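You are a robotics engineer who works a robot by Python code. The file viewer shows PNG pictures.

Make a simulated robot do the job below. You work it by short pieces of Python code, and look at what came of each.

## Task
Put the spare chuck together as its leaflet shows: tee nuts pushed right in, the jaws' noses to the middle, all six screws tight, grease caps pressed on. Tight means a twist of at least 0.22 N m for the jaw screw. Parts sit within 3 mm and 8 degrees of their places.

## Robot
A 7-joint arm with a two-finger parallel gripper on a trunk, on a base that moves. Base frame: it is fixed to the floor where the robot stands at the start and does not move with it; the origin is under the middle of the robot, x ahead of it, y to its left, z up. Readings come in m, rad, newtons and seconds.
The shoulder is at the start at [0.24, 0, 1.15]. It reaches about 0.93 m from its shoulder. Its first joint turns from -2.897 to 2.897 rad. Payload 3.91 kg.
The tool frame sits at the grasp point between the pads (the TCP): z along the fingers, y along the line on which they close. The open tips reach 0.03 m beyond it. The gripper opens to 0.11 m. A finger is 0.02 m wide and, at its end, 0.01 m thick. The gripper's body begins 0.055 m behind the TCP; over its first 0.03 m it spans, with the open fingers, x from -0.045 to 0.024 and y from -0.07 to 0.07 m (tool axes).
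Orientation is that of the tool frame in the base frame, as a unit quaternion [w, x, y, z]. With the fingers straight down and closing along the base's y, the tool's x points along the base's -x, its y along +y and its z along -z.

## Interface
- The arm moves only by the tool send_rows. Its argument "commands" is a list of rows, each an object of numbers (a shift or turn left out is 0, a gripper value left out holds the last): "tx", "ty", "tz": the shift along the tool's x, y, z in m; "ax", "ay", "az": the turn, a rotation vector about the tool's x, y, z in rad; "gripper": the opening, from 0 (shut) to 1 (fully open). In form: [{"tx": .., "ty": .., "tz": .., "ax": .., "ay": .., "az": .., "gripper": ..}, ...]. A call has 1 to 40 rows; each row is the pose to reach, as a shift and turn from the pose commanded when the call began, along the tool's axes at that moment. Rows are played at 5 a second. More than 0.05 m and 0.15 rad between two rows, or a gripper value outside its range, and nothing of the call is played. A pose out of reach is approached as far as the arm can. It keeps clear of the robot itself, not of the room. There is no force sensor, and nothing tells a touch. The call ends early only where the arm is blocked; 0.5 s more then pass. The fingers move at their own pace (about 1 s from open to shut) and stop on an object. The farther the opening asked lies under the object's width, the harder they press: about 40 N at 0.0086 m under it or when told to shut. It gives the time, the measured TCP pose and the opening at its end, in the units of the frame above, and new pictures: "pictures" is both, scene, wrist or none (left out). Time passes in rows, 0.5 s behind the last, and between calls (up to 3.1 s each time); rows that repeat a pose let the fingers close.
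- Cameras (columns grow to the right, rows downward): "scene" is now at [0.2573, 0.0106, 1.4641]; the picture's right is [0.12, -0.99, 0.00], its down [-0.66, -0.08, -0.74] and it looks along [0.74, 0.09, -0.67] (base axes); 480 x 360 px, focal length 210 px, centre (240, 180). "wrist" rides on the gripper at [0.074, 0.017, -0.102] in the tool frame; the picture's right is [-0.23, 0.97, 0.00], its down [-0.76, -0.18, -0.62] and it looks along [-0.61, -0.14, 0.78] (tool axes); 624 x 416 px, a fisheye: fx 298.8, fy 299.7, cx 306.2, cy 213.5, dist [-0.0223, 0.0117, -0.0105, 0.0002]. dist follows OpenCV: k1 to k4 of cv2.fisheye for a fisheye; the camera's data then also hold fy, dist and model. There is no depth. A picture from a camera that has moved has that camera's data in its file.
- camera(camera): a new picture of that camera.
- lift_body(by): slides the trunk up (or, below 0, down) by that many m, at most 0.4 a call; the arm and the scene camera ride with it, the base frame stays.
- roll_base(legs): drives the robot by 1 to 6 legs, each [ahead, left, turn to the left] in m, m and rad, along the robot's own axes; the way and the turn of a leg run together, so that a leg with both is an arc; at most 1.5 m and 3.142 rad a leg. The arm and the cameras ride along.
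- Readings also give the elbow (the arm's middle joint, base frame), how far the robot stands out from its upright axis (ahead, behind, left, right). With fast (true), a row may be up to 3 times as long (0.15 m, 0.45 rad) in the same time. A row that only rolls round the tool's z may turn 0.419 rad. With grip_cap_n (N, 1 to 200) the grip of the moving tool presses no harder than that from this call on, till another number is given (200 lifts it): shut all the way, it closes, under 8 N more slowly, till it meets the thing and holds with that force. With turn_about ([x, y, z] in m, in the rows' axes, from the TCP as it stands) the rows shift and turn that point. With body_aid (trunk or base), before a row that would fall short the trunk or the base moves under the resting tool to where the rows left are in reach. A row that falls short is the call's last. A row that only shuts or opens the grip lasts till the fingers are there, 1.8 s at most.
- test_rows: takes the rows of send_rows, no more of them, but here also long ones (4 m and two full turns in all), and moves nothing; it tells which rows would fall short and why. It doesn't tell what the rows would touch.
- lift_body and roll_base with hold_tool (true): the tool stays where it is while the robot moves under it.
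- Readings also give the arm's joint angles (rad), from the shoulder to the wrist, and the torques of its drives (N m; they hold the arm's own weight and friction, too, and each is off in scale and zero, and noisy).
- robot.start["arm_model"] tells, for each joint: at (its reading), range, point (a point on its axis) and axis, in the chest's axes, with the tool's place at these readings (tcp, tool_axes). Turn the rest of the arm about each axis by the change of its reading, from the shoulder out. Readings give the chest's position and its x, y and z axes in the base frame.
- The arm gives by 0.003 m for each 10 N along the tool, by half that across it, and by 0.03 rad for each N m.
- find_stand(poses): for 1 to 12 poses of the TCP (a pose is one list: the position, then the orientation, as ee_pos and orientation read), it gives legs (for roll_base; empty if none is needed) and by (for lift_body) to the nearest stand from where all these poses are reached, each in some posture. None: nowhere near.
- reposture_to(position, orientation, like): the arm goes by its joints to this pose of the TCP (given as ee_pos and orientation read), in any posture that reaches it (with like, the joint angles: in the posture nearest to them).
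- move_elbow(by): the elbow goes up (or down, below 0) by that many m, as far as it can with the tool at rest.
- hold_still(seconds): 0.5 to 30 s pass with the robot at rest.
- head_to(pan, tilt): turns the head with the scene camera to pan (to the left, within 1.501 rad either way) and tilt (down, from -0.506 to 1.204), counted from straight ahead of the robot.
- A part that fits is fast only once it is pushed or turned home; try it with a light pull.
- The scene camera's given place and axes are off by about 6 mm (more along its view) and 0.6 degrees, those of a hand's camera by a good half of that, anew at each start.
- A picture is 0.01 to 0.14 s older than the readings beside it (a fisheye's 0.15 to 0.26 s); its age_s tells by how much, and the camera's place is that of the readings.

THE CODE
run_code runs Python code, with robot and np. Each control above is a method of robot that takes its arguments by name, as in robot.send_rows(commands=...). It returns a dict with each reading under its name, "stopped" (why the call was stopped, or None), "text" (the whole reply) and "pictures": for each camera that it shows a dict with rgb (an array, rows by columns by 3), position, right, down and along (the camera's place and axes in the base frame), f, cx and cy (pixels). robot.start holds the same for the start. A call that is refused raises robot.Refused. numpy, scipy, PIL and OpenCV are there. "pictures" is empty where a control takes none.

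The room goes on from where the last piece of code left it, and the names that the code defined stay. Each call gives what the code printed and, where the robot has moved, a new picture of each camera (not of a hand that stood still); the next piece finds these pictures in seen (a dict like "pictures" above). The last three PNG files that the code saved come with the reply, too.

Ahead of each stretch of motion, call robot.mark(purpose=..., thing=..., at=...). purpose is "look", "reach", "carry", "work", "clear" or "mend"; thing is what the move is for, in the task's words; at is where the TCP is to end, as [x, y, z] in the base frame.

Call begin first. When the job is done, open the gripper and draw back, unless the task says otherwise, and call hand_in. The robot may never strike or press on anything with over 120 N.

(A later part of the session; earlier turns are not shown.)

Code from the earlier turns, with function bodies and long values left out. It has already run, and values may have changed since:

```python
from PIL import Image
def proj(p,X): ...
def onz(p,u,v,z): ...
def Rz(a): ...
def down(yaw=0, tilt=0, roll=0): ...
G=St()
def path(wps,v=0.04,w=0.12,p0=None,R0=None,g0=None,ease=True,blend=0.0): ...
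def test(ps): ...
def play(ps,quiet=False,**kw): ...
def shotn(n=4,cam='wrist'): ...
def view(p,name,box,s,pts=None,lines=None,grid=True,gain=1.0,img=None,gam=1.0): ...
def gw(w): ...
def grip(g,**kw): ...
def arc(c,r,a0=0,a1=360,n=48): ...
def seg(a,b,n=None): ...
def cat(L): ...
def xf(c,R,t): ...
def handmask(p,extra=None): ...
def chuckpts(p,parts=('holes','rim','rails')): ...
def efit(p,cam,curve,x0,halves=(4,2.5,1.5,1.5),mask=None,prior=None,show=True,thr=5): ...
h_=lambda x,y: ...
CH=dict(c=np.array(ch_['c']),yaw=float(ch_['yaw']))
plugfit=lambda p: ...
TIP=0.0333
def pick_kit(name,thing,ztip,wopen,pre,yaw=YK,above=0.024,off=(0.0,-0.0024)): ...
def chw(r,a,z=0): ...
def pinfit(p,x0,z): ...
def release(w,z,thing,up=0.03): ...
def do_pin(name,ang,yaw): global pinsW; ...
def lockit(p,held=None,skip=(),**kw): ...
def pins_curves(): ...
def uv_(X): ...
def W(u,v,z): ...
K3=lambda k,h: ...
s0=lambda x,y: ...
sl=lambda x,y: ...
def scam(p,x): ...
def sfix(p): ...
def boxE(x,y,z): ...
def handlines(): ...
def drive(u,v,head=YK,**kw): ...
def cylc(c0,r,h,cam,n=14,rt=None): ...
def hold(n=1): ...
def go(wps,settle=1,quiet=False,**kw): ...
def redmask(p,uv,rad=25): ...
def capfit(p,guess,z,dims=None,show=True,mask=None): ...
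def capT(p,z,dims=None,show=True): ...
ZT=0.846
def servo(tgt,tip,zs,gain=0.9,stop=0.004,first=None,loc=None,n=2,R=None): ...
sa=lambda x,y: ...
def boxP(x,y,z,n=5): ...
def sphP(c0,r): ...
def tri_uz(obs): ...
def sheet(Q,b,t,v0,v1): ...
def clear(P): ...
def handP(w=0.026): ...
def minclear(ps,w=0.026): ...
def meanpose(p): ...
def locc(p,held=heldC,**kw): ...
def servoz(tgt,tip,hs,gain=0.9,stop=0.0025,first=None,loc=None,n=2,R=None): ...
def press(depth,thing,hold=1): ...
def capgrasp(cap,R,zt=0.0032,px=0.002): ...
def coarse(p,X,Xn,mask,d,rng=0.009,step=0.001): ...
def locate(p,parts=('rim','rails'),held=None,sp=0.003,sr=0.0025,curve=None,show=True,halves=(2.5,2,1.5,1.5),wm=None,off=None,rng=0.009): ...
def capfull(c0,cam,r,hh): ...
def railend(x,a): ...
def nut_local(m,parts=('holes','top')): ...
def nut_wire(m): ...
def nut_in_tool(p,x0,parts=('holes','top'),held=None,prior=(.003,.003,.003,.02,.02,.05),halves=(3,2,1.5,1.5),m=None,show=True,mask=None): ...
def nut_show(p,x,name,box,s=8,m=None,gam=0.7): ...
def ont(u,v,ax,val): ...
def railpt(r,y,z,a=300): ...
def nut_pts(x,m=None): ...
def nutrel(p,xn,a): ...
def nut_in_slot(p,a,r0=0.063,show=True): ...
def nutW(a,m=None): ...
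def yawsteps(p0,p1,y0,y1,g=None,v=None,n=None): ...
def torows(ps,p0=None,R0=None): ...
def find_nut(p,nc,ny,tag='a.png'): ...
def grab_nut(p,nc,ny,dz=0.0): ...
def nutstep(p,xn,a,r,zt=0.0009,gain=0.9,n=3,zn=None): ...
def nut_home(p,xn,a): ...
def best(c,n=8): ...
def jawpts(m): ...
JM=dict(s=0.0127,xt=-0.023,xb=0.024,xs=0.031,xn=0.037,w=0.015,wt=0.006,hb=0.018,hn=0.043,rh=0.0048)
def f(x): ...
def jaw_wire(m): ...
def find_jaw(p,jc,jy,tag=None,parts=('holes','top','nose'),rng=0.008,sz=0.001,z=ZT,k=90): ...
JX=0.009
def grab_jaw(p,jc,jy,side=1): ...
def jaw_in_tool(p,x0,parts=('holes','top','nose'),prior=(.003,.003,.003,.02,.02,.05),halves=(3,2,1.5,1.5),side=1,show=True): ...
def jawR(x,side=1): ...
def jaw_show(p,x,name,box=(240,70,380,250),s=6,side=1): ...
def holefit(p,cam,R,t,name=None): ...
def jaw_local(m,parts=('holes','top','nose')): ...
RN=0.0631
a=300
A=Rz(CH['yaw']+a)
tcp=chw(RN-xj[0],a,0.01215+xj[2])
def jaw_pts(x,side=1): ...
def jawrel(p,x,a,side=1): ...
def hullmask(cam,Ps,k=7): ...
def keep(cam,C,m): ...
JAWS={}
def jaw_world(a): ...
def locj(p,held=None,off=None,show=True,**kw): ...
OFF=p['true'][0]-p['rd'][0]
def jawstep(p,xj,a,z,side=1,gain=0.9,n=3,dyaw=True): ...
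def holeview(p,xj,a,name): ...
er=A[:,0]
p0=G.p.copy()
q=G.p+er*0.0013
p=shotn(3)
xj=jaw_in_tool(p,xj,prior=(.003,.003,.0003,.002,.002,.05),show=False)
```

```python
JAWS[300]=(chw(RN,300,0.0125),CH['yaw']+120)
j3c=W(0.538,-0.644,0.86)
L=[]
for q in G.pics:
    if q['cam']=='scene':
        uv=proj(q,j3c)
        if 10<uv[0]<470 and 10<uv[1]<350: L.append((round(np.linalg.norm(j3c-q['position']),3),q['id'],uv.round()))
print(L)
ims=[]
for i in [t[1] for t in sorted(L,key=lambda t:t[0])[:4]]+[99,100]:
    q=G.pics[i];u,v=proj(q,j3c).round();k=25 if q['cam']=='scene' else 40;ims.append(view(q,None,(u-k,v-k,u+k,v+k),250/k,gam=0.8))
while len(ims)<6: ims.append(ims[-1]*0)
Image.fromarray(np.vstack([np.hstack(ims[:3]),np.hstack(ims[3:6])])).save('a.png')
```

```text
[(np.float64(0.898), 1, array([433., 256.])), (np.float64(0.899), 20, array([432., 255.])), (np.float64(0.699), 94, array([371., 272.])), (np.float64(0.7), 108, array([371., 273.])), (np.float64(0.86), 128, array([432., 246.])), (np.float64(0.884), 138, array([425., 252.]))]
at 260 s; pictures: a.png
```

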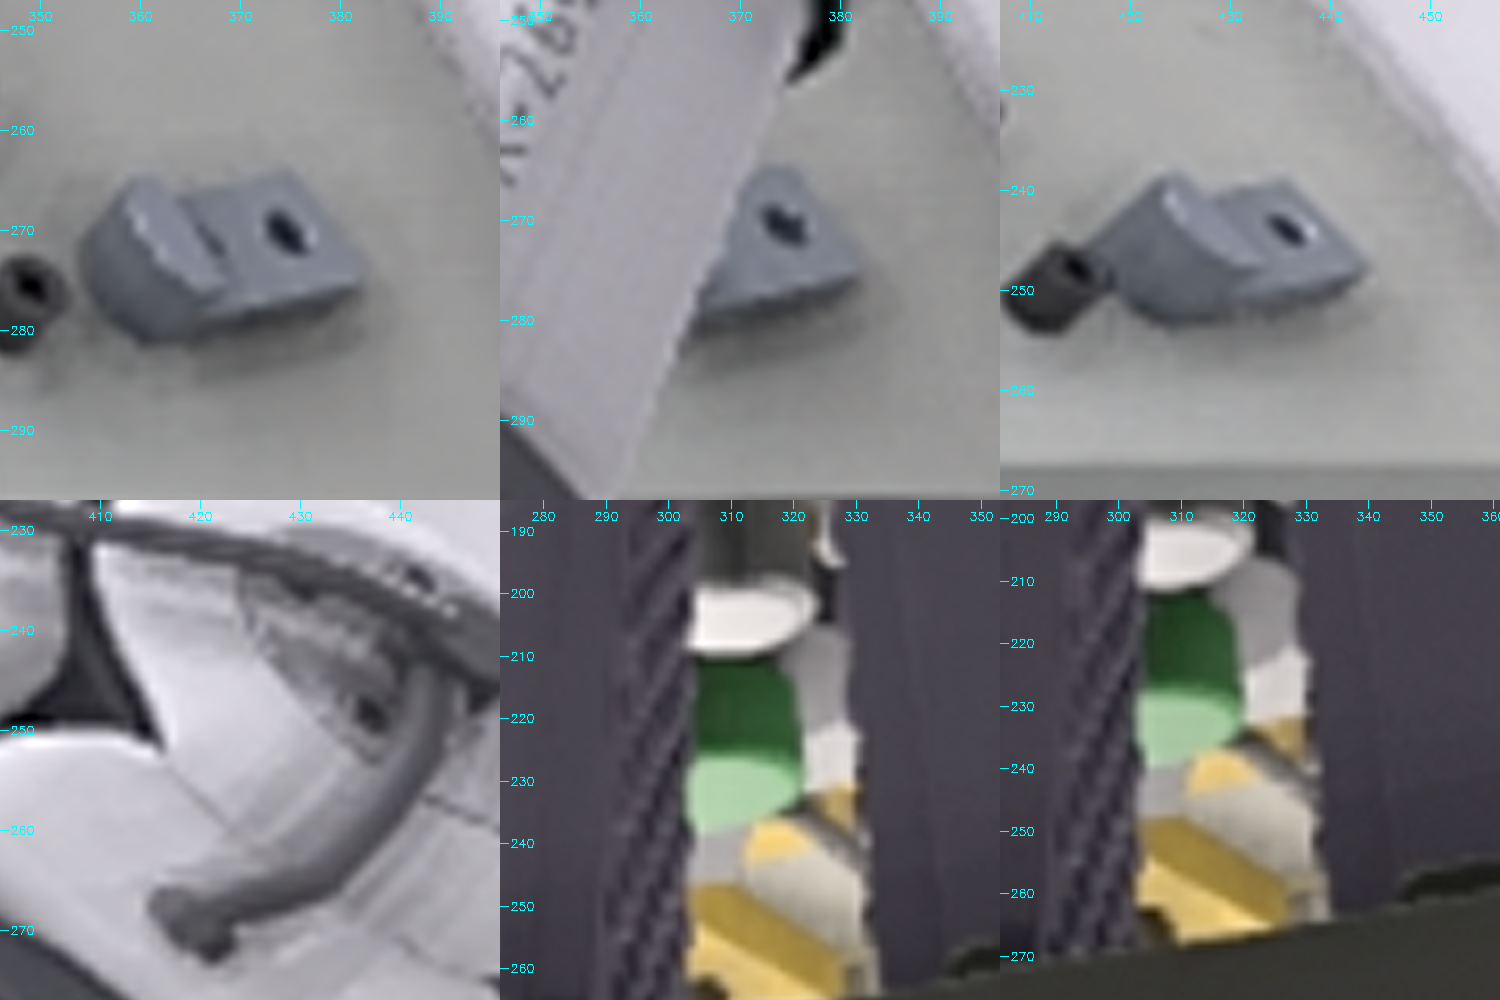

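```python
q=G.pics[94];hb=JM['hb']
tl,tr,ho=onz(q,374.8,264,ZT+hb),onz(q,382.8,274.6,ZT+hb),onz(q,374.7,270.3,ZT+hb);e1=onz(q,366,278.2,ZT+hb)
print(tl,tr,ho,np.linalg.norm(tl-tr),np.degrees(np.arctan2(*(e1-tr)[1::-1])))
jy=np.degrees(np.arctan2(*(e1-tr)[1::-1]));jc=np.r_[(ho+Rz(jy)@[0.0127,0,0])[:2],ZT]
ims=[]
for i in(94,128):
    q=G.pics[i];u,v=proj(q,j3c).round();k=25;ims.append(view(q,None,(u-k,v-k,u+k,v+k),350/k,gam=0.8,lines=[proj(q,w@Rz(jy).T+jc) for w in jaw_wire(JM)]))
Image.fromarray(np.hstack(ims)).save('a.png');print(jc,uv_(jc),jy)
g=jc+Rz(jy)@[JX,0,0];zg=ZT+0.0045+TIP;y0=CH['yaw']+120;y1=jy-180
w1=G.p+[0,0,0.045];w2=G.p+[0.008,-0.04,0.06];w3=np.r_[g[:2]+[0,0.04],0.985]
ps=path([(w1,None,gw(0.044),0.02),(w2,down(y0-12),None,0.03)]+yawsteps(w2,w3,y0-12,y1+12,gw(0.05))+[((*g[:2],zg+0.06),down(y1),gw(0.05),0.025),((*g[:2],zg+0.045),down(y1),gw(0.05),0.015)],w=0.145,blend=0.6,g0=gw(0.042))
print(len(ps));test(ps)
ps2=path([((*g[:2],zg),down(y1))],p0=ps[-1][0],R0=ps[-1][1]);test(ps+ps2)
HP=handP(0.05);print([round(min(uv_(p_+P@R_.T)[:,1].min() for P in HP.values()),3) for p_,R_,_ in ps+ps2])
```

```text
[ 0.6717 -0.5492  0.8631] [ 0.6451 -0.5617  0.8631] [ 0.6534 -0.5441  0.8631] 0.029418840385127574 111.0294629532435
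[ 0.6488 -0.5322  0.846 ] [ 0.5398 -0.6425  0.846 ] 111.0294629532435
30
every row is in reach
every row is in reach
[np.float64(-0.203), np.float64(-0.203), np.float64(-0.211), np.float64(-0.238), np.float64(-0.264), np.float64(-0.285), np.float64(-0.304), np.float64(-0.32), np.float64(-0.335), np.float64(-0.35), np.float64(-0.364), np.float64(-0.377), np.float64(-0.389), np.float64(-0.412), np.float64(-0.434), np.float64(-0.454), np.float64(-0.473), np.float64(-0.494), np.float64(-0.52), np.float64(-0.544), np.float64(-0.567), np.float64(-0.589), np.float64(-0.609), np.float64(-0.627), np.float64(-0.644), np.float64(-0.659), np.float64(-0.672), np.float64(-0.684), np.float64(-0.69), np.float64(-0.69), np.float64(-0.69), np.float64(-0.69)]
at 260 s; pictures: scene, wrist, a.png
```

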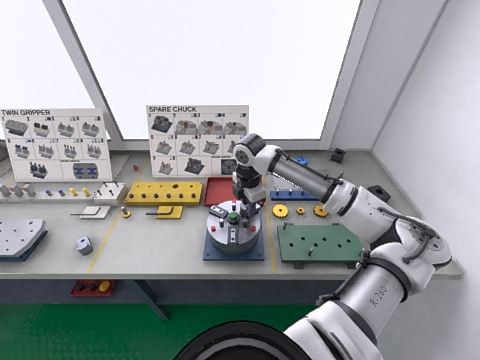

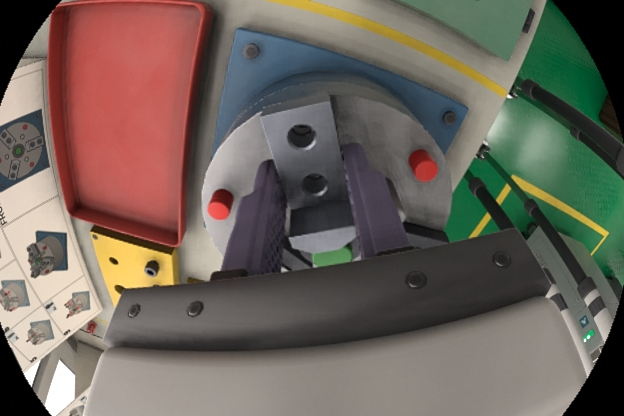

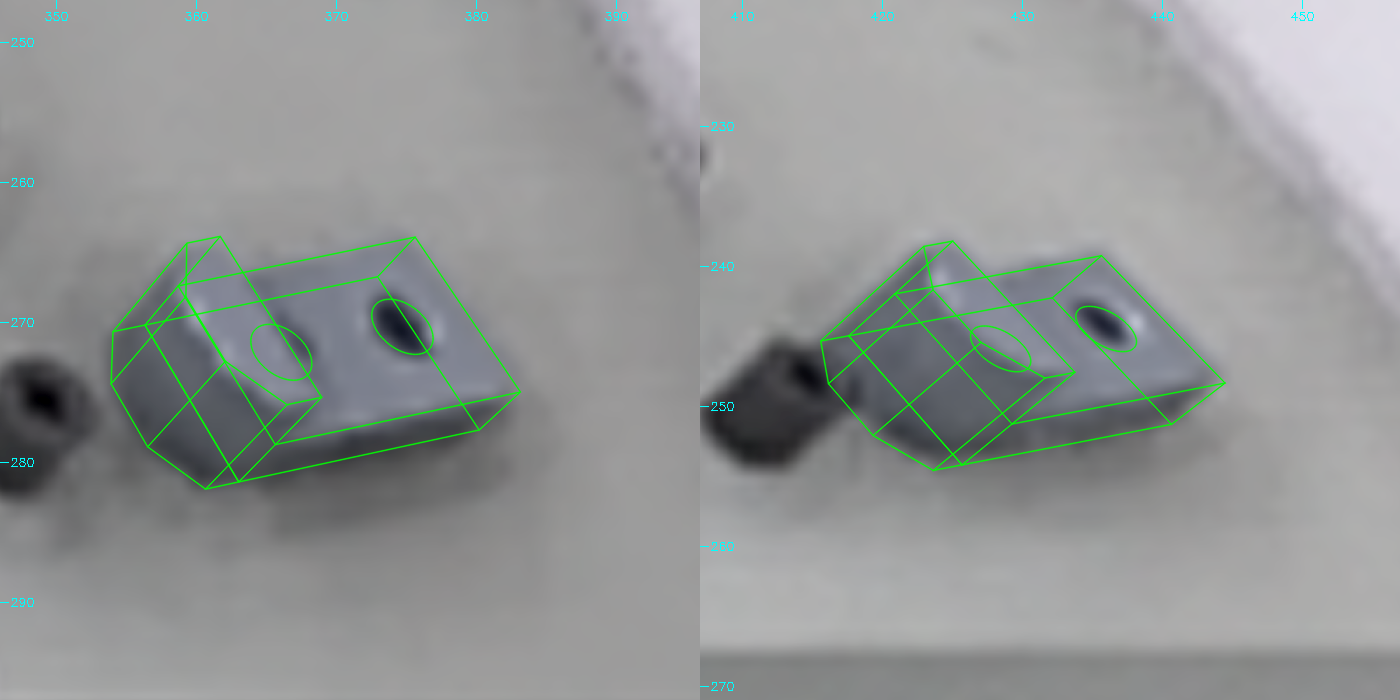

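```python
robot.mark(purpose='clear',thing='jaw',at=w1.tolist())
grip(gw(0.042),quiet=True)
p=shotn(3);xj2=jaw_in_tool(p,xj,prior=(.003,.003,.0003,.002,.002,.05));locj(p,jaw_pts(xj2),off=OFF*[1,1,0]);jawrel(p,xj2,a);holeview(p,xj2,a,'b.png')
robot.mark(purpose='reach',thing='jaw',at=[g[0],g[1],zg])
play(ps+[ps[-1]])
p=shotn(3);meanpose(p);jc2,jy2=find_jaw(p,jc,jy,'a.png',parts=('top','nose'))
```

```text
efit n 97 / 122 med px 0.29 x [ 8.98 -0.05 33.64  0.91 -2.22 -2.02]
locate: good 59 of 67 med px 0.27 true-cmd mm [ 1.7  -2.01 -3.11] true-read [ 2.5  0.4 -2.3] [ 0.   -0.02 -0.01] hand [0.6533 0.0174 0.9687]
jaw centre off (r,y,z) mm [ 0.02 -0.01  0.28] yaw 0.28 pitch 0.03 roll 0.05
t 267.6 hand [ 0.644  -0.5231  0.9275] hand-cmd mm [-1.6  0.8 -1.3] read-cmd [-2.3 -0.6 -1.6] rot deg [-0.15  0.09  0.06] w 0.0509 stop None
  q [1.595, 1.477, -1.52, 1.122, 1.461, -1.576, 0.918] tq [0.86, 23.65, 9.51, 0.42, -0.25, 0.1, 0.07] chest z 1.1677
efit n 72 / 82 med px 0.11 x [ 648.48 -528.99  847.76  110.96]
at 268 s; pictures: scene, wrist, b.png, a.png
```

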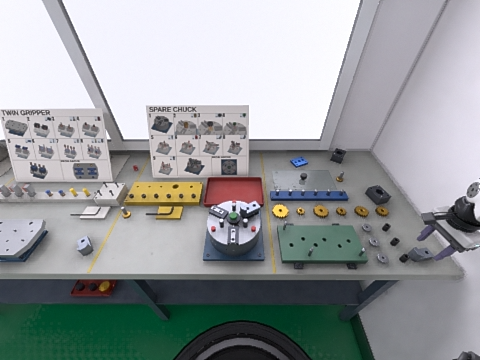

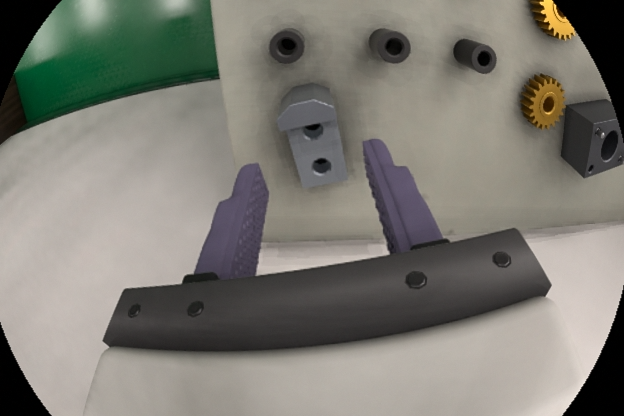

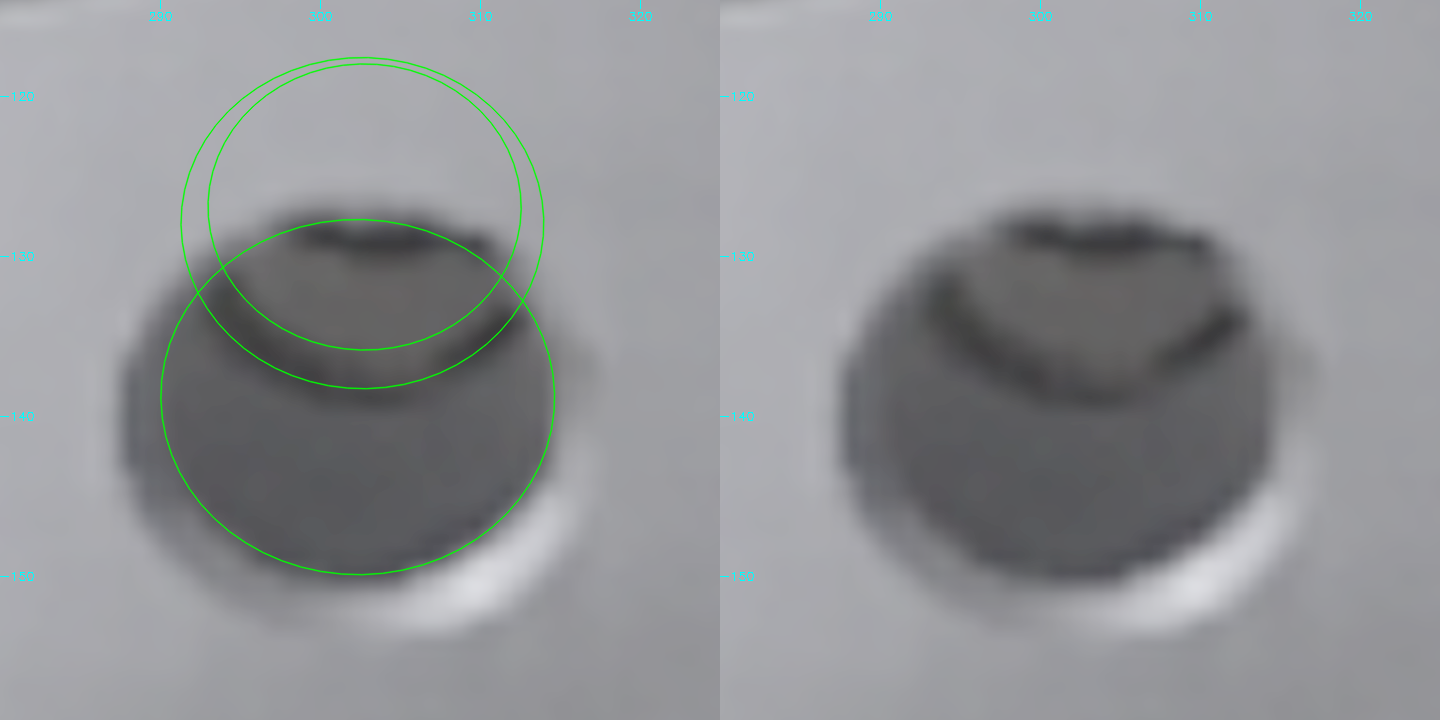

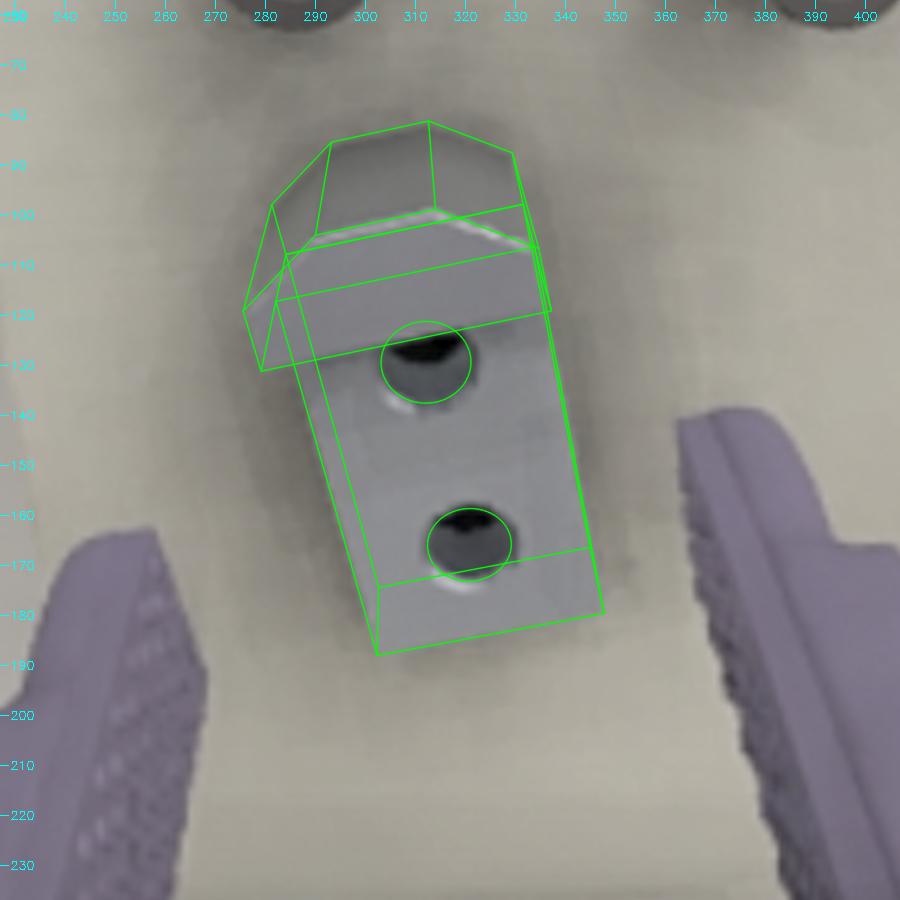

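```python
JAWS[300]=(chw(RN,300,0.0124),CH['yaw']+120)
p=grab_jaw(p,np.r_[jc2[:2],ZT],jy2,side=-1);h,R=p['true'];print('table by readings',(h[2]-ZT)*1e3)
def jaw_local(m,parts=('holes','top','nose')):
    s,xt,xb,xs,xn_,w,wt,hb,hn=[m[k] for k in('s','xt','xb','xs','xn','w','wt','hb','hn')];o=[]
    if 'holes' in parts: o+=[arc([s,0,hb-.0012],m['rh'],0,345,20),arc([-s,0,hb-.0012],m['rh'],0,345,20)]
    if 'hole_out' in parts: o+=[arc([-s,0,hb-.0012],m['rh'],0,345,20)]
    if 'top' in parts: o+=[seg([xt,w,hb],[xb,w,hb],16),seg([xt,-w,hb],[xb,-w,hb],16),seg([xt,-w,hb],[xt,w,hb],14)]
    if 'tail' in parts: o+=[seg([xt,w,hb],[0,w,hb],8),seg([xt,-w,hb],[0,-w,hb],8),seg([xt,-w,hb],[xt,w,hb],14)]
    no=lambda z:np.array([[xb,w,z],[xs,w,z],[xn_,wt,z],[xn_,-wt,z],[xs,-w,z],[xb,-w,z],[xb,w,z]])
    if 'nose' in parts: o+=[seg(no(hn)[i],no(hn)[i+1],n) for i,n in enumerate((3,5,6,5,3,14))]
    if 'foot' in parts: o+=[seg(no(0)[i],no(0)[i+1],6) for i in(1,2,3)]
    return cat(o)
NP=('hole_out','tail','nose','foot')
xj=jaw_in_tool(p,np.r_[-JX,0,h[2]-ZT,0,0,0],parts=NP,halves=(5,3,2,1.5,1.5),prior=(.003,.003,.003,.003,.003,.05),side=-1);jaw_show(p,xj,'a.png',side=-1)
```

```text
t 270.0 hand [ 0.6426 -0.5196  0.8832] hand-cmd mm [-3.2  1.3 -0.6] read-cmd [-2.7 -0.7  0.6] rot deg [-0.05  0.1  -0.04] w 0.0298 stop None
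  q [1.593, 1.426, -1.564, 1.117, 1.435, -1.513, 0.925] tq [0.47, 23.62, 9.31, 0.23, -0.17, -0.15, -0.01] chest z 1.1665
table by readings 37.821505529136765
efit n 68 / 104 med px 0.2 x [-9.8  -0.25 36.24  0.37 -9.24  2.81]
at 270 s; pictures: scene, wrist, a.png
```

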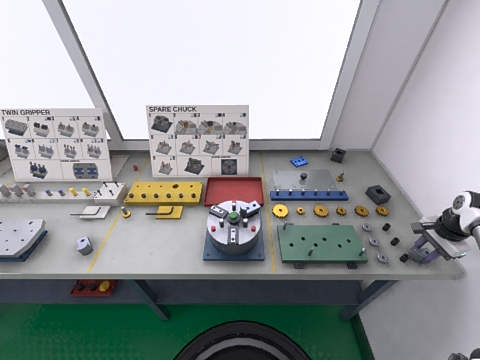

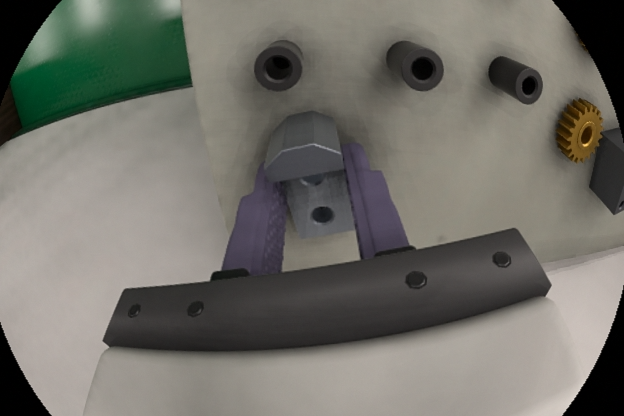

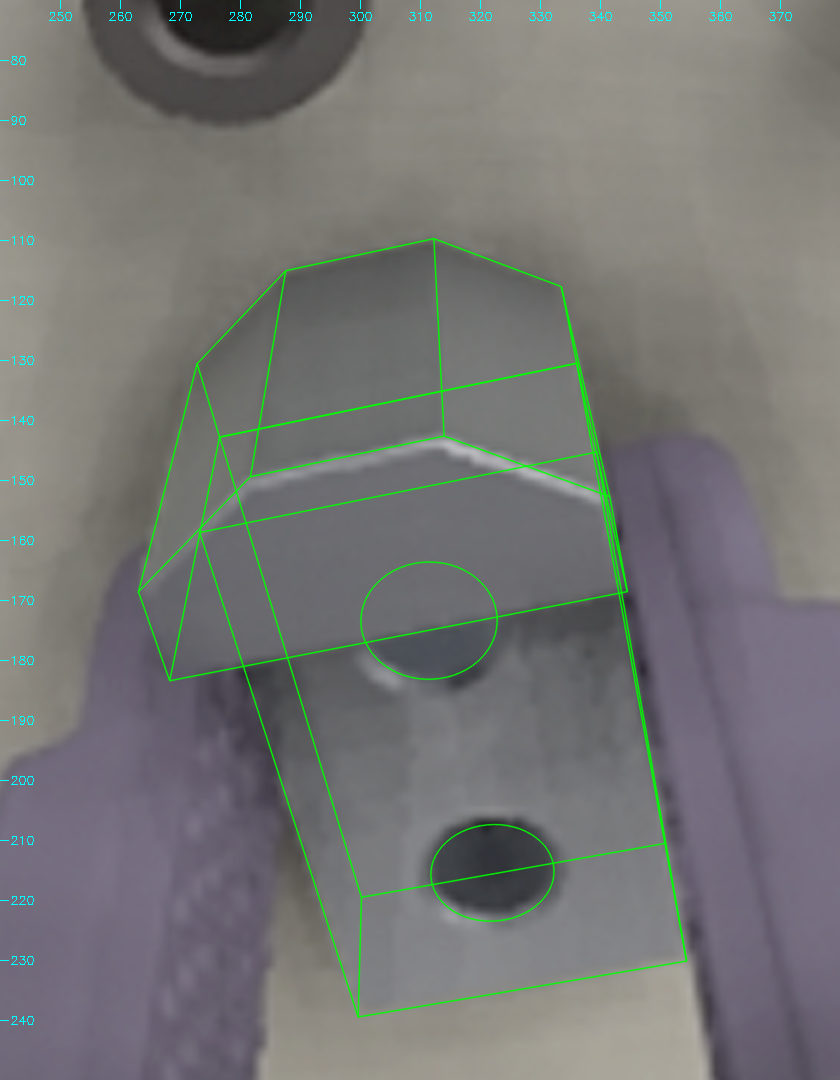

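```python
xj=jaw_in_tool(p,np.r_[-0.0102,xj[1],0.037,0,0,0],parts=NP,prior=(.003,.003,.0002,.002,.002,.05),side=-1)
a=60;A=Rz(CH['yaw']+a);er=A[:,0];et=A[:,1];y0=jy2-180;y1=CH['yaw']+a;Ri=down(y1)
tcp=chw(RN+xj[0]-0.0006,a,0.0125+xj[2]);print(tcp);hov=tcp+[0,0,0.014]
w1=np.r_[G.p[:2],0.925];w2=np.r_[G.p[:2]+[0.002,0.07],1.0];w3=np.array([0.66,-0.08,1.04]);w4=tcp+[0.002,-0.012,0.058]
ps=path([(w1,None,None,0.02),(w2,down(y0+16),None,0.035)]+yawsteps(w2,w3,y0+16,y1-36)+[(w4,down(y1-2),None,0.035),(tcp+[0,0,0.03],Ri,None,0.02),(hov,Ri,None,0.01)],blend=0.7,w=0.14)
test(ps);print(len(ps),[(round(np.linalg.norm(q[0][:2]-CH['c'][:2]),3),round(q[0][2]-xj[2]-CH['c'][2],3)) for q in ps][12:])
robot.mark(purpose='carry',thing='jaw',at=tcp.tolist())
play(ps+[ps[-1]])
p=shotn(4);xj=jaw_in_tool(p,xj,parts=NP,prior=(.003,.003,.0002,.002,.002,.05),side=-1);locj(p,jaw_pts(xj,-1));locj(p,jaw_pts(xj,-1));jawrel(p,xj,a,-1);OFF=p['true'][0]-p['rd'][0]
view(p,'a.png',(100,0,520,280),3,pts=chuckpts(p,('rim','rails')),gam=0.7,lines=[proj(p,w@Rz(JAWS[300][1]).T+JAWS[300][0]) for w in jaw_wire(JM)]);
```

```text
efit n 68 / 104 med px 0.19 x [-9.82 -0.26 36.3   0.18 -9.18  2.96]
[0.6358 0.1082 0.9715]
every row is in reach
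26 [(np.float64(0.272), np.float64(0.067)), (np.float64(0.24), np.float64(0.07)), (np.float64(0.208), np.float64(0.074)), (np.float64(0.176), np.float64(0.078)), (np.float64(0.144), np.float64(0.08)), (np.float64(0.111), np.float64(0.079)), (np.float64(0.079), np.float64(0.077)), (np.float64(0.048), np.float64(0.075)), (np.float64(0.025), np.float64(0.073)), (np.float64(0.034), np.float64(0.069)), (np.float64(0.047), np.float64(0.057)), (np.float64(0.052), np.float64(0.042)), (np.float64(0.053), np.float64(0.031)), (np.float64(0.053), np.float64(0.027))]
t 275.6 hand [0.636  0.1089 0.9846] hand-cmd mm [ 0.1  0.7 -0.9] read-cmd [-1.4 -0.3  0.2] rot deg [-0.02 -0.17 -0.06] w 0.0299 stop None
  q [0.85, 1.567, -1.492, 2.004, 1.597, -1.642, 0.117] tq [0.22, 17.55, 11.3, -0.73, -0.21, 0.02, 0.05] chest z 1.1623
efit n 74 / 104 med px 0.29 x [-9.77 -0.25 36.35  0.4  -7.22  1.3 ]
locate: good 97 of 118 med px 0.21 true-cmd mm [ 0.89 -1.8  -0.68] true-read [ 0.7 -2.5  0.2] [ 0.01 -0.   -0.01] hand [0.6367 0.1064 0.9848]
locate: good 97 of 118 med px 0.21 true-cmd mm [ 0.89 -1.8  -0.68] true-read [ 0.7 -2.5  0.2] [ 0.01 -0.   -0.01] hand [0.6367 0.1064 0.9848]
jaw centre off (r,y,z) mm [-2.02 -1.81 13.63] yaw -0.14 pitch -0.46 roll 0.19
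at 276 s; pictures: scene, wrist, a.png
```

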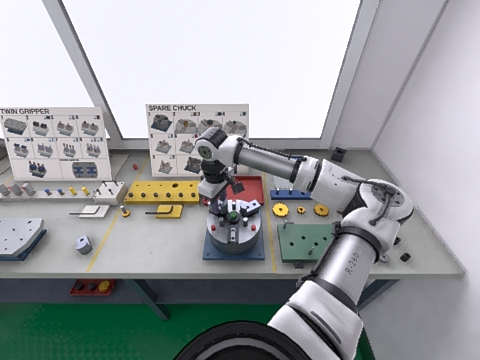

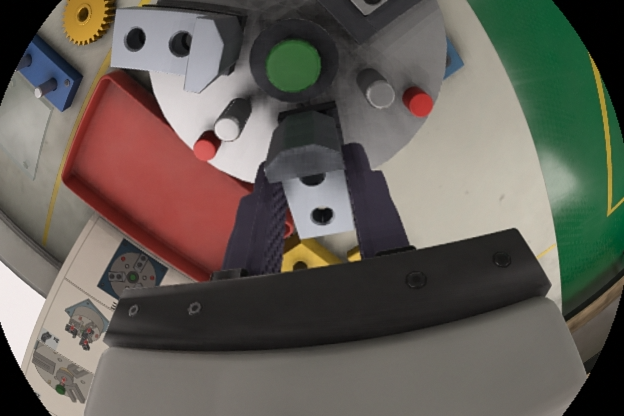

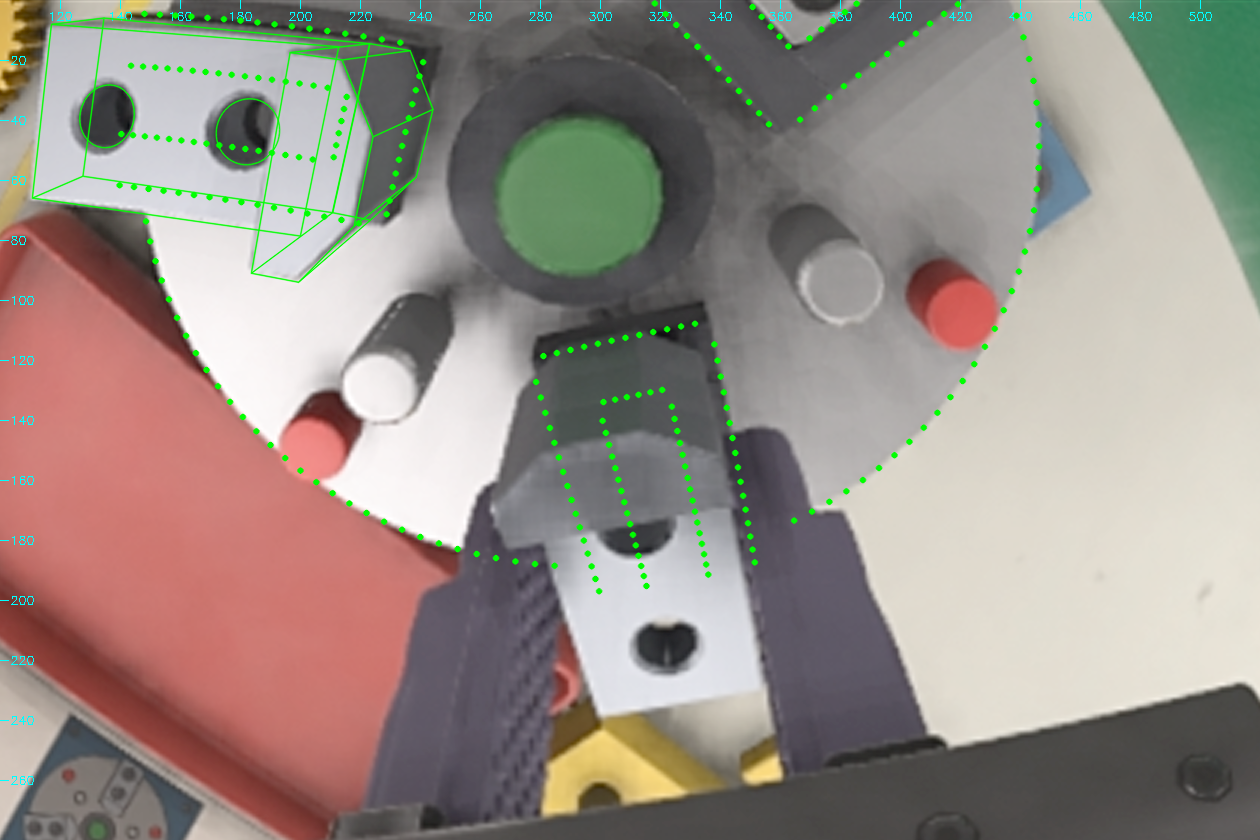

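```python
def jawstep(p,xj,a,z,side=1,gain=0.9,n=3,rt=-0.0005,parts=('holes','top','nose')):
    c,yw=jawrel(p,xj,a,side);A=Rz(CH['yaw']+a)
    d=A@np.array([gain*(rt-c[0]),-gain*c[1],z-c[2]]);k=max(1,int(np.ceil(abs(d[2])/0.004)));p0=G.p.copy();R1=Rz(-yw*0.8 if abs(yw)>0.5 else 0)@G.R
    rr=play([(p0+np.r_[d[:2],d[2]*min(1,(i+1)/k)],R1,G.g) for i in range(k+1)],quiet=True)
    p=shotn(n);xj=jaw_in_tool(p,xj,parts=parts,prior=(.003,.003,.0003,.002,.002,.05),side=side,show=False);locj(p,jaw_pts(xj,side),off=OFF*[1,1,0])
    print('lag (r,y,z)',np.round(A.T@(p['true'][0]-G.p)*1e3,2),'read lag z',round((rr['ee_pos'][2]-G.p[2])*1e3,1),'tq',rr['joint torques'],rr['stopped']);p['c'],p['yw']=jawrel(p,xj,a,side)
    return p,xj
p,xj=jawstep(p,xj,a,0.006,side=-1,parts=NP,gain=1.0)
if abs(p['c'][0]+0.0005)<0.0012 and abs(p['c'][1])<0.001:
    p,xj=jawstep(p,xj,a,0.0012,side=-1,parts=NP)
```

```text
jaw centre off (r,y,z) mm [-2.02 -1.81 13.63] yaw -0.14 pitch -0.46 roll 0.19
locate: good 85 of 108 med px 0.3 true-cmd mm [ 1.08 -1.2  -1.65] true-read [ 0.   0.5 -2.5] [ 0.01 -0.01 -0.02] hand [0.6357 0.109  0.9762]
lag (r,y,z) [-0.77 -1.42 -1.65] read lag z 0.4 tq [0.37, 17.61, 11.4, -0.48, -0.29, 0.03, 0.06] None
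jaw centre off (r,y,z) mm [0.18 0.07 5.  ] yaw -0.17 pitch -0.47 roll 0.14
jaw centre off (r,y,z) mm [0.18 0.07 5.  ] yaw -0.17 pitch -0.47 roll 0.14
locate: good 89 of 104 med px 0.2 true-cmd mm [ 1.26 -0.59  0.88] true-read [0.7 1.1 0.8] [-0.   -0.01 -0.04] hand [0.6357 0.109  0.9749]
lag (r,y,z) [-0.13 -1.39  0.88] read lag z -0.5 tq [0.25, 16.93, 10.76, -0.7, -0.13, -0.18, 0.0] None
jaw centre off (r,y,z) mm [ 0.26 -0.03  3.74] yaw -0.12 pitch -0.54 roll 0.22
at 277 s; pictures: scene, wrist
```

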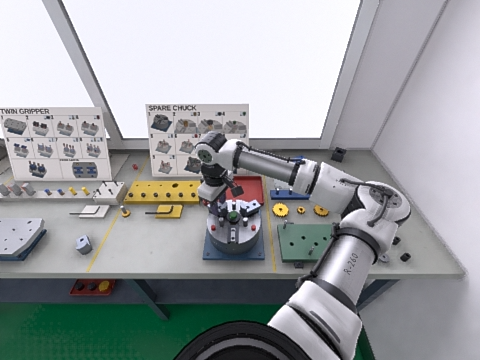

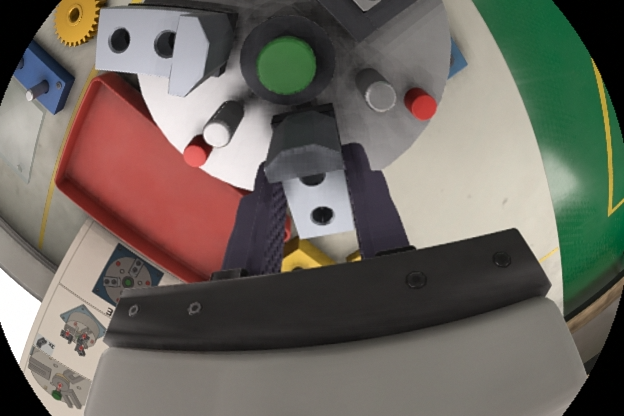

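```python
robot.mark(purpose='work',thing='jaw',at=tcp.tolist())
q=G.p+[0,0,0.0012]-er*0.0018
play([(q,G.R,G.g),(q+[0,0,-0.0012],G.R,G.g),(q+[0,0,-0.0012],G.R,G.g)])
p=shotn(3);xj=jaw_in_tool(p,xj,parts=NP,prior=(.003,.003,.0003,.002,.002,.05),side=-1,show=False);locj(p,jaw_pts(xj,-1),off=OFF*[1,1,0]);c,yw=jawrel(p,xj,a,-1)
```

```text
t 277.8 hand [0.6323 0.1084 0.9742] hand-cmd mm [-1.6  0.5  0.1] read-cmd [-1.4 -0.5  1.1] rot deg [ 0.   -0.22 -0.1 ] w 0.0299 stop None
  q [0.855, 1.552, -1.51, 2.014, 1.578, -1.634, 0.122] tq [0.18, 17.39, 11.18, -0.71, -0.2, -0.04, 0.04] chest z 1.1623
locate: good 94 of 114 med px 0.25 true-cmd mm [-0.16 -1.77 -0.26] true-read [ 0.7  0.3 -0.4] [ 0.   -0.01 -0.03] hand [0.6337 0.1062 0.9738]
jaw centre off (r,y,z) mm [-3.29  0.89  2.65] yaw -0.12 pitch -0.38 roll 0.28
at 278 s; pictures: scene, wrist
```

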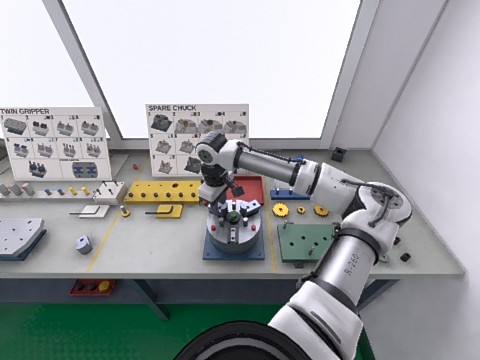

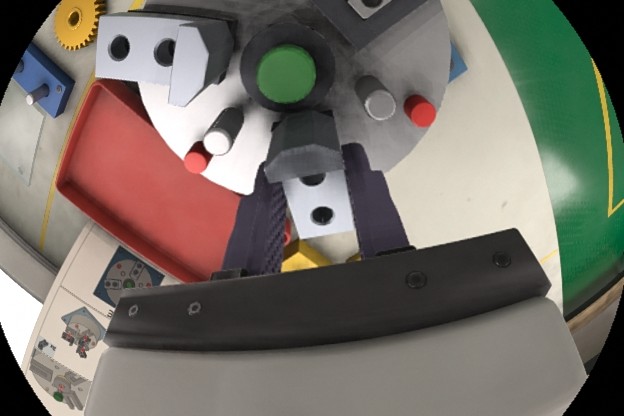

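```python
q=G.p+er*0.0023-et*0.0006
play([(q+[0,0,-0.0005],G.R,G.g),(q+[0,0,-0.0016],G.R,G.g),(q+[0,0,-0.0016],G.R,G.g)])
p=shotn(3);xj=jaw_in_tool(p,xj,parts=NP,prior=(.003,.003,.0003,.002,.002,.05),side=-1,show=False);locj(p,jaw_pts(xj,-1),off=OFF*[1,1,0]);c,yw=jawrel(p,xj,a,-1)
```

```text
t 278.5 hand [0.6331 0.1095 0.9746] hand-cmd mm [-2.1 -0.4  2.1] read-cmd [-2.   1.1  2.6] rot deg [-0.01 -0.1  -0.05] w 0.0299 stop None
  q [0.848, 1.55, -1.51, 2.009, 1.576, -1.634, 0.124] tq [0.0, 15.64, 9.57, -0.73, -0.23, 0.0, 0.0] chest z 1.1624
locate: good 89 of 107 med px 0.27 true-cmd mm [-0.58 -1.41  0.47] true-read [ 0.8  1.5 -1.7] [ 0.   -0.01 -0.02] hand [0.6346 0.1085 0.9729]
jaw centre off (r,y,z) mm [-0.82  0.91  1.78] yaw -0.18 pitch -0.3 roll 0.18
at 279 s; pictures: scene, wrist
```

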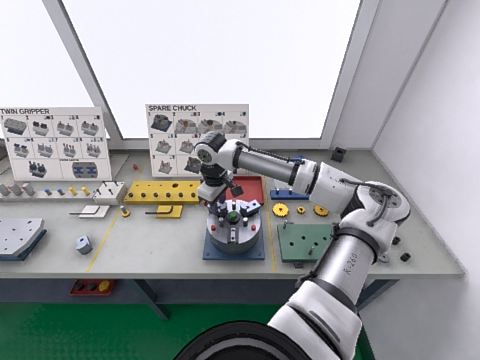

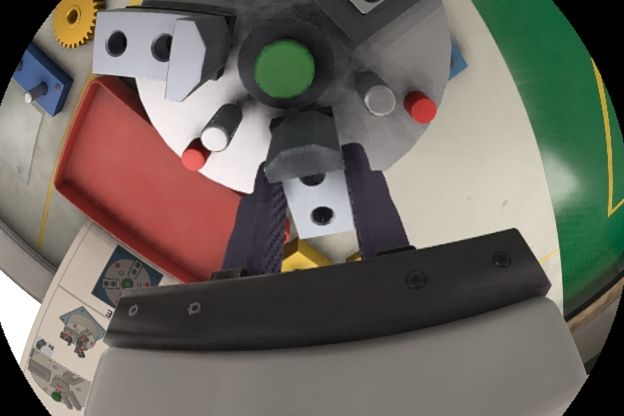

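```python
q=G.p-et*0.0012+[0,0,0.0008]
play([(q,G.R,G.g),(q+[0,0,-0.0015],G.R,G.g),(q+[0,0,-0.0015],G.R,G.g)])
p=shotn(3);xj=jaw_in_tool(p,xj,parts=NP,prior=(.003,.003,.0003,.002,.002,.05),side=-1,show=False);locj(p,jaw_pts(xj,-1),off=OFF*[1,1,0]);c,yw=jawrel(p,xj,a,-1)
def jaw_on(p,a,parts=('holes','top','nose'),fixz=True,show=True,mask=None):
    A=Rz(CH['yaw']+a);C=jaw_local(JM,parts)
    cv=lambda x:xf(C,Rz(CH['yaw']+a+180+x[2]*1e3),chw(RN,a,0.0124)+A@[x[0],x[1],0 if fixz else x[3]])
    x=efit(p,p,cv,[0,0,0,0],halves=(3,2,1.5,1.5),mask=handmask(p) if mask is None else mask,prior=[.003,.003,.003,.003],show=show);return x
jaw_on(p,60,NP);jaw_on(p,60,NP,fixz=False);jaw_on(p,300,('hole_out','tail','nose'));jaw_on(p,300,('hole_out','tail','nose'),fixz=False)
view(p,'a.png',(240,90,380,250),6,gam=0.6,lines=[proj(p,w@Rz(CH['yaw']+240).T+chw(RN,60,0.0124)) for w in jaw_wire(JM)]);
```

```text
t 279.2 hand [0.6347 0.1115 0.9736] hand-cmd mm [-1.6  2.   1.9] read-cmd [-3.2  0.9  2.7] rot deg [-0.01 -0.15 -0.04] w 0.0299 stop None
  q [0.846, 1.55, -1.51, 2.007, 1.574, -1.634, 0.122] tq [0.3, 15.71, 8.68, -0.03, 0.14, -0.19, 0.05] chest z 1.1625
locate: good 84 of 105 med px 0.2 true-cmd mm [-1.1  -0.72  1.19] true-read [-0.2 -0.3 -0.7] [ 0.01 -0.   -0.01] hand [0.6352 0.1088 0.9729]
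jaw centre off (r,y,z) mm [-0.32  0.4   1.79] yaw -0.04 pitch -0.33 roll 0.23
efit n 70 / 104 med px 0.51 x [ 0.2   0.25 -0.5   0.  ]
efit n 75 / 104 med px 0.3 x [-0.68  0.52 -0.08  1.87]
efit n 85 / 86 med px 0.28 x [0.51 0.17 0.59 0.  ]
efit n 84 / 86 med px 0.29 x [0.22 0.03 0.59 0.57]
at 279 s; pictures: scene, wrist, a.png
```

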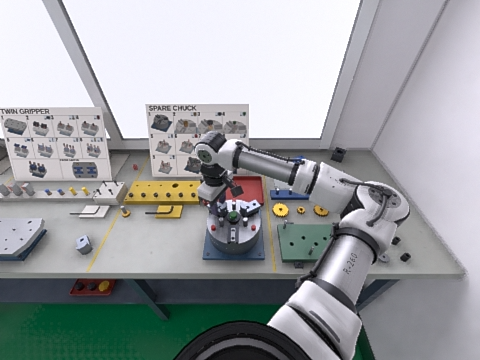

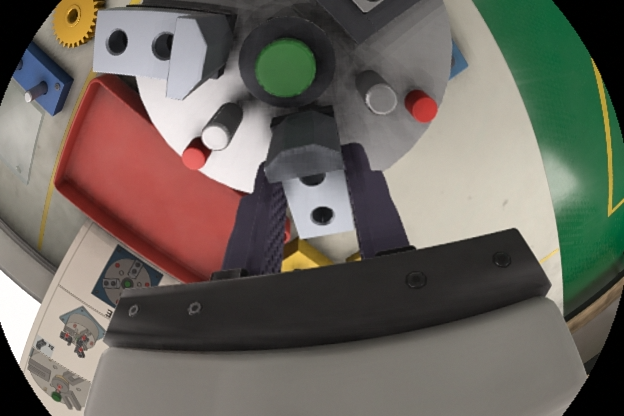

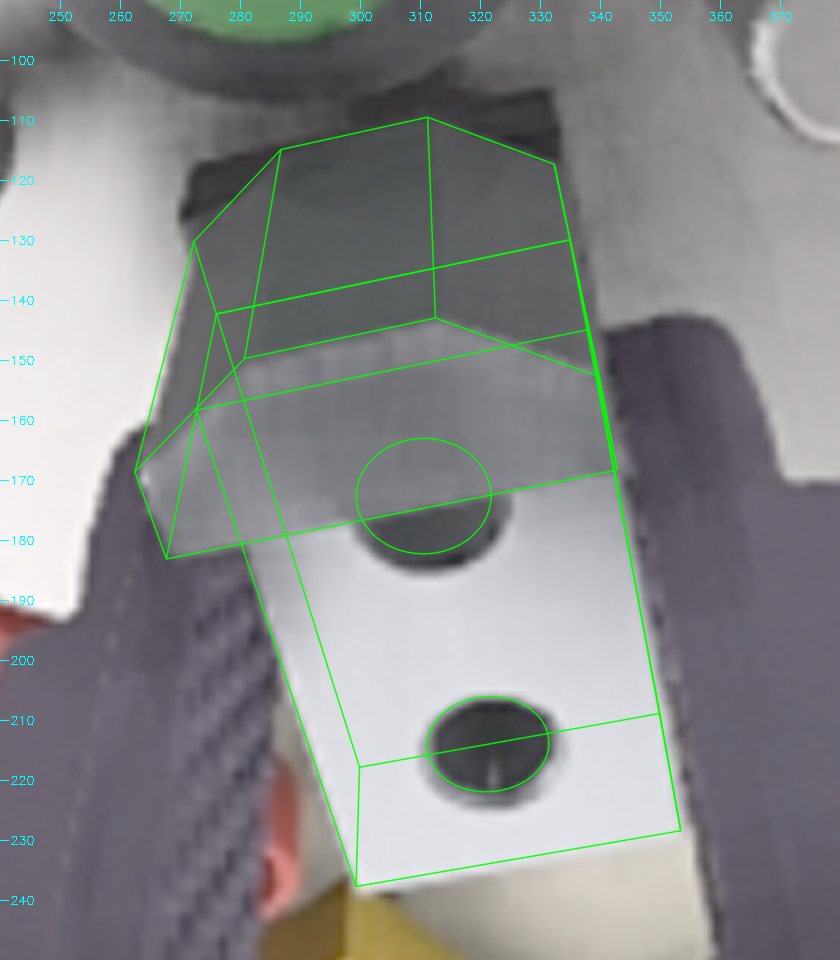

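```python
JAWS[60]=(chw(RN,60,0.0124),CH['yaw']+240)
jc,jy=np.array([0.4846,0.5290,ZT]),-129.0;g=jc+Rz(jy)@[JX,0,0];zg=ZT+0.0045+TIP;y0=CH['yaw']+60;y1=jy+180
w1=G.p+[0,0,0.04];w2=G.p+[-0.008,0.04,0.052];w3=np.r_[g[:2]+[0.008,-0.03],0.975]
ps=path([(w1,None,gw(0.044),0.02),(w2,down(y0-2),None,0.03),(w3,down(y1+2),gw(0.048)),((*g[:2],zg+0.06),down(y1),gw(0.048),0.025),((*g[:2],zg+0.045),down(y1),gw(0.048),0.015)],w=0.145,blend=0.7,g0=gw(0.042))
print(len(ps));test(ps)
robot.mark(purpose='clear',thing='jaw',at=w1.tolist())
play([(G.p+[0,0,0.0015],G.R,G.g)],quiet=True);grip(gw(0.042),quiet=True)
p=shotn(3);locj(p,None,off=OFF*[1,1,0]);jaw_on(p,60,NP)
robot.mark(purpose='reach',thing='jaw',at=[g[0],g[1],zg])
play(ps+[ps[-1]])
p=shotn(3);meanpose(p);jc2,jy2=find_jaw(p,jc,jy,'a.png',parts=('top','nose'))
```

```text
17
every row is in reach
locate: good 81 of 102 med px 0.29 true-cmd mm [-1.   -0.82 -1.16] true-read [ 0.8  0.2 -1.4] [-0.   -0.01 -0.  ] hand [0.6353 0.1087 0.9721]
efit n 88 / 104 med px 0.32 x [ 0.12 -0.08 -0.63  0.  ]
t 284.3 hand [0.4773 0.5245 0.9301] hand-cmd mm [-1.6  2.5  1.3] read-cmd [-2.4  3.4  1.4] rot deg [-0.22  0.12  0.14] w 0.0479 stop None
  q [-0.318, 1.56, -1.609, 1.255, 1.574, -1.532, 0.871] tq [0.56, 22.33, 9.99, -0.75, -0.29, 0.11, 0.02] chest z 1.1543
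efit n 77 / 82 med px 0.2 x [ 486.79  527.48  846.01 -128.93]
at 284 s; pictures: scene, wrist, a.png
```

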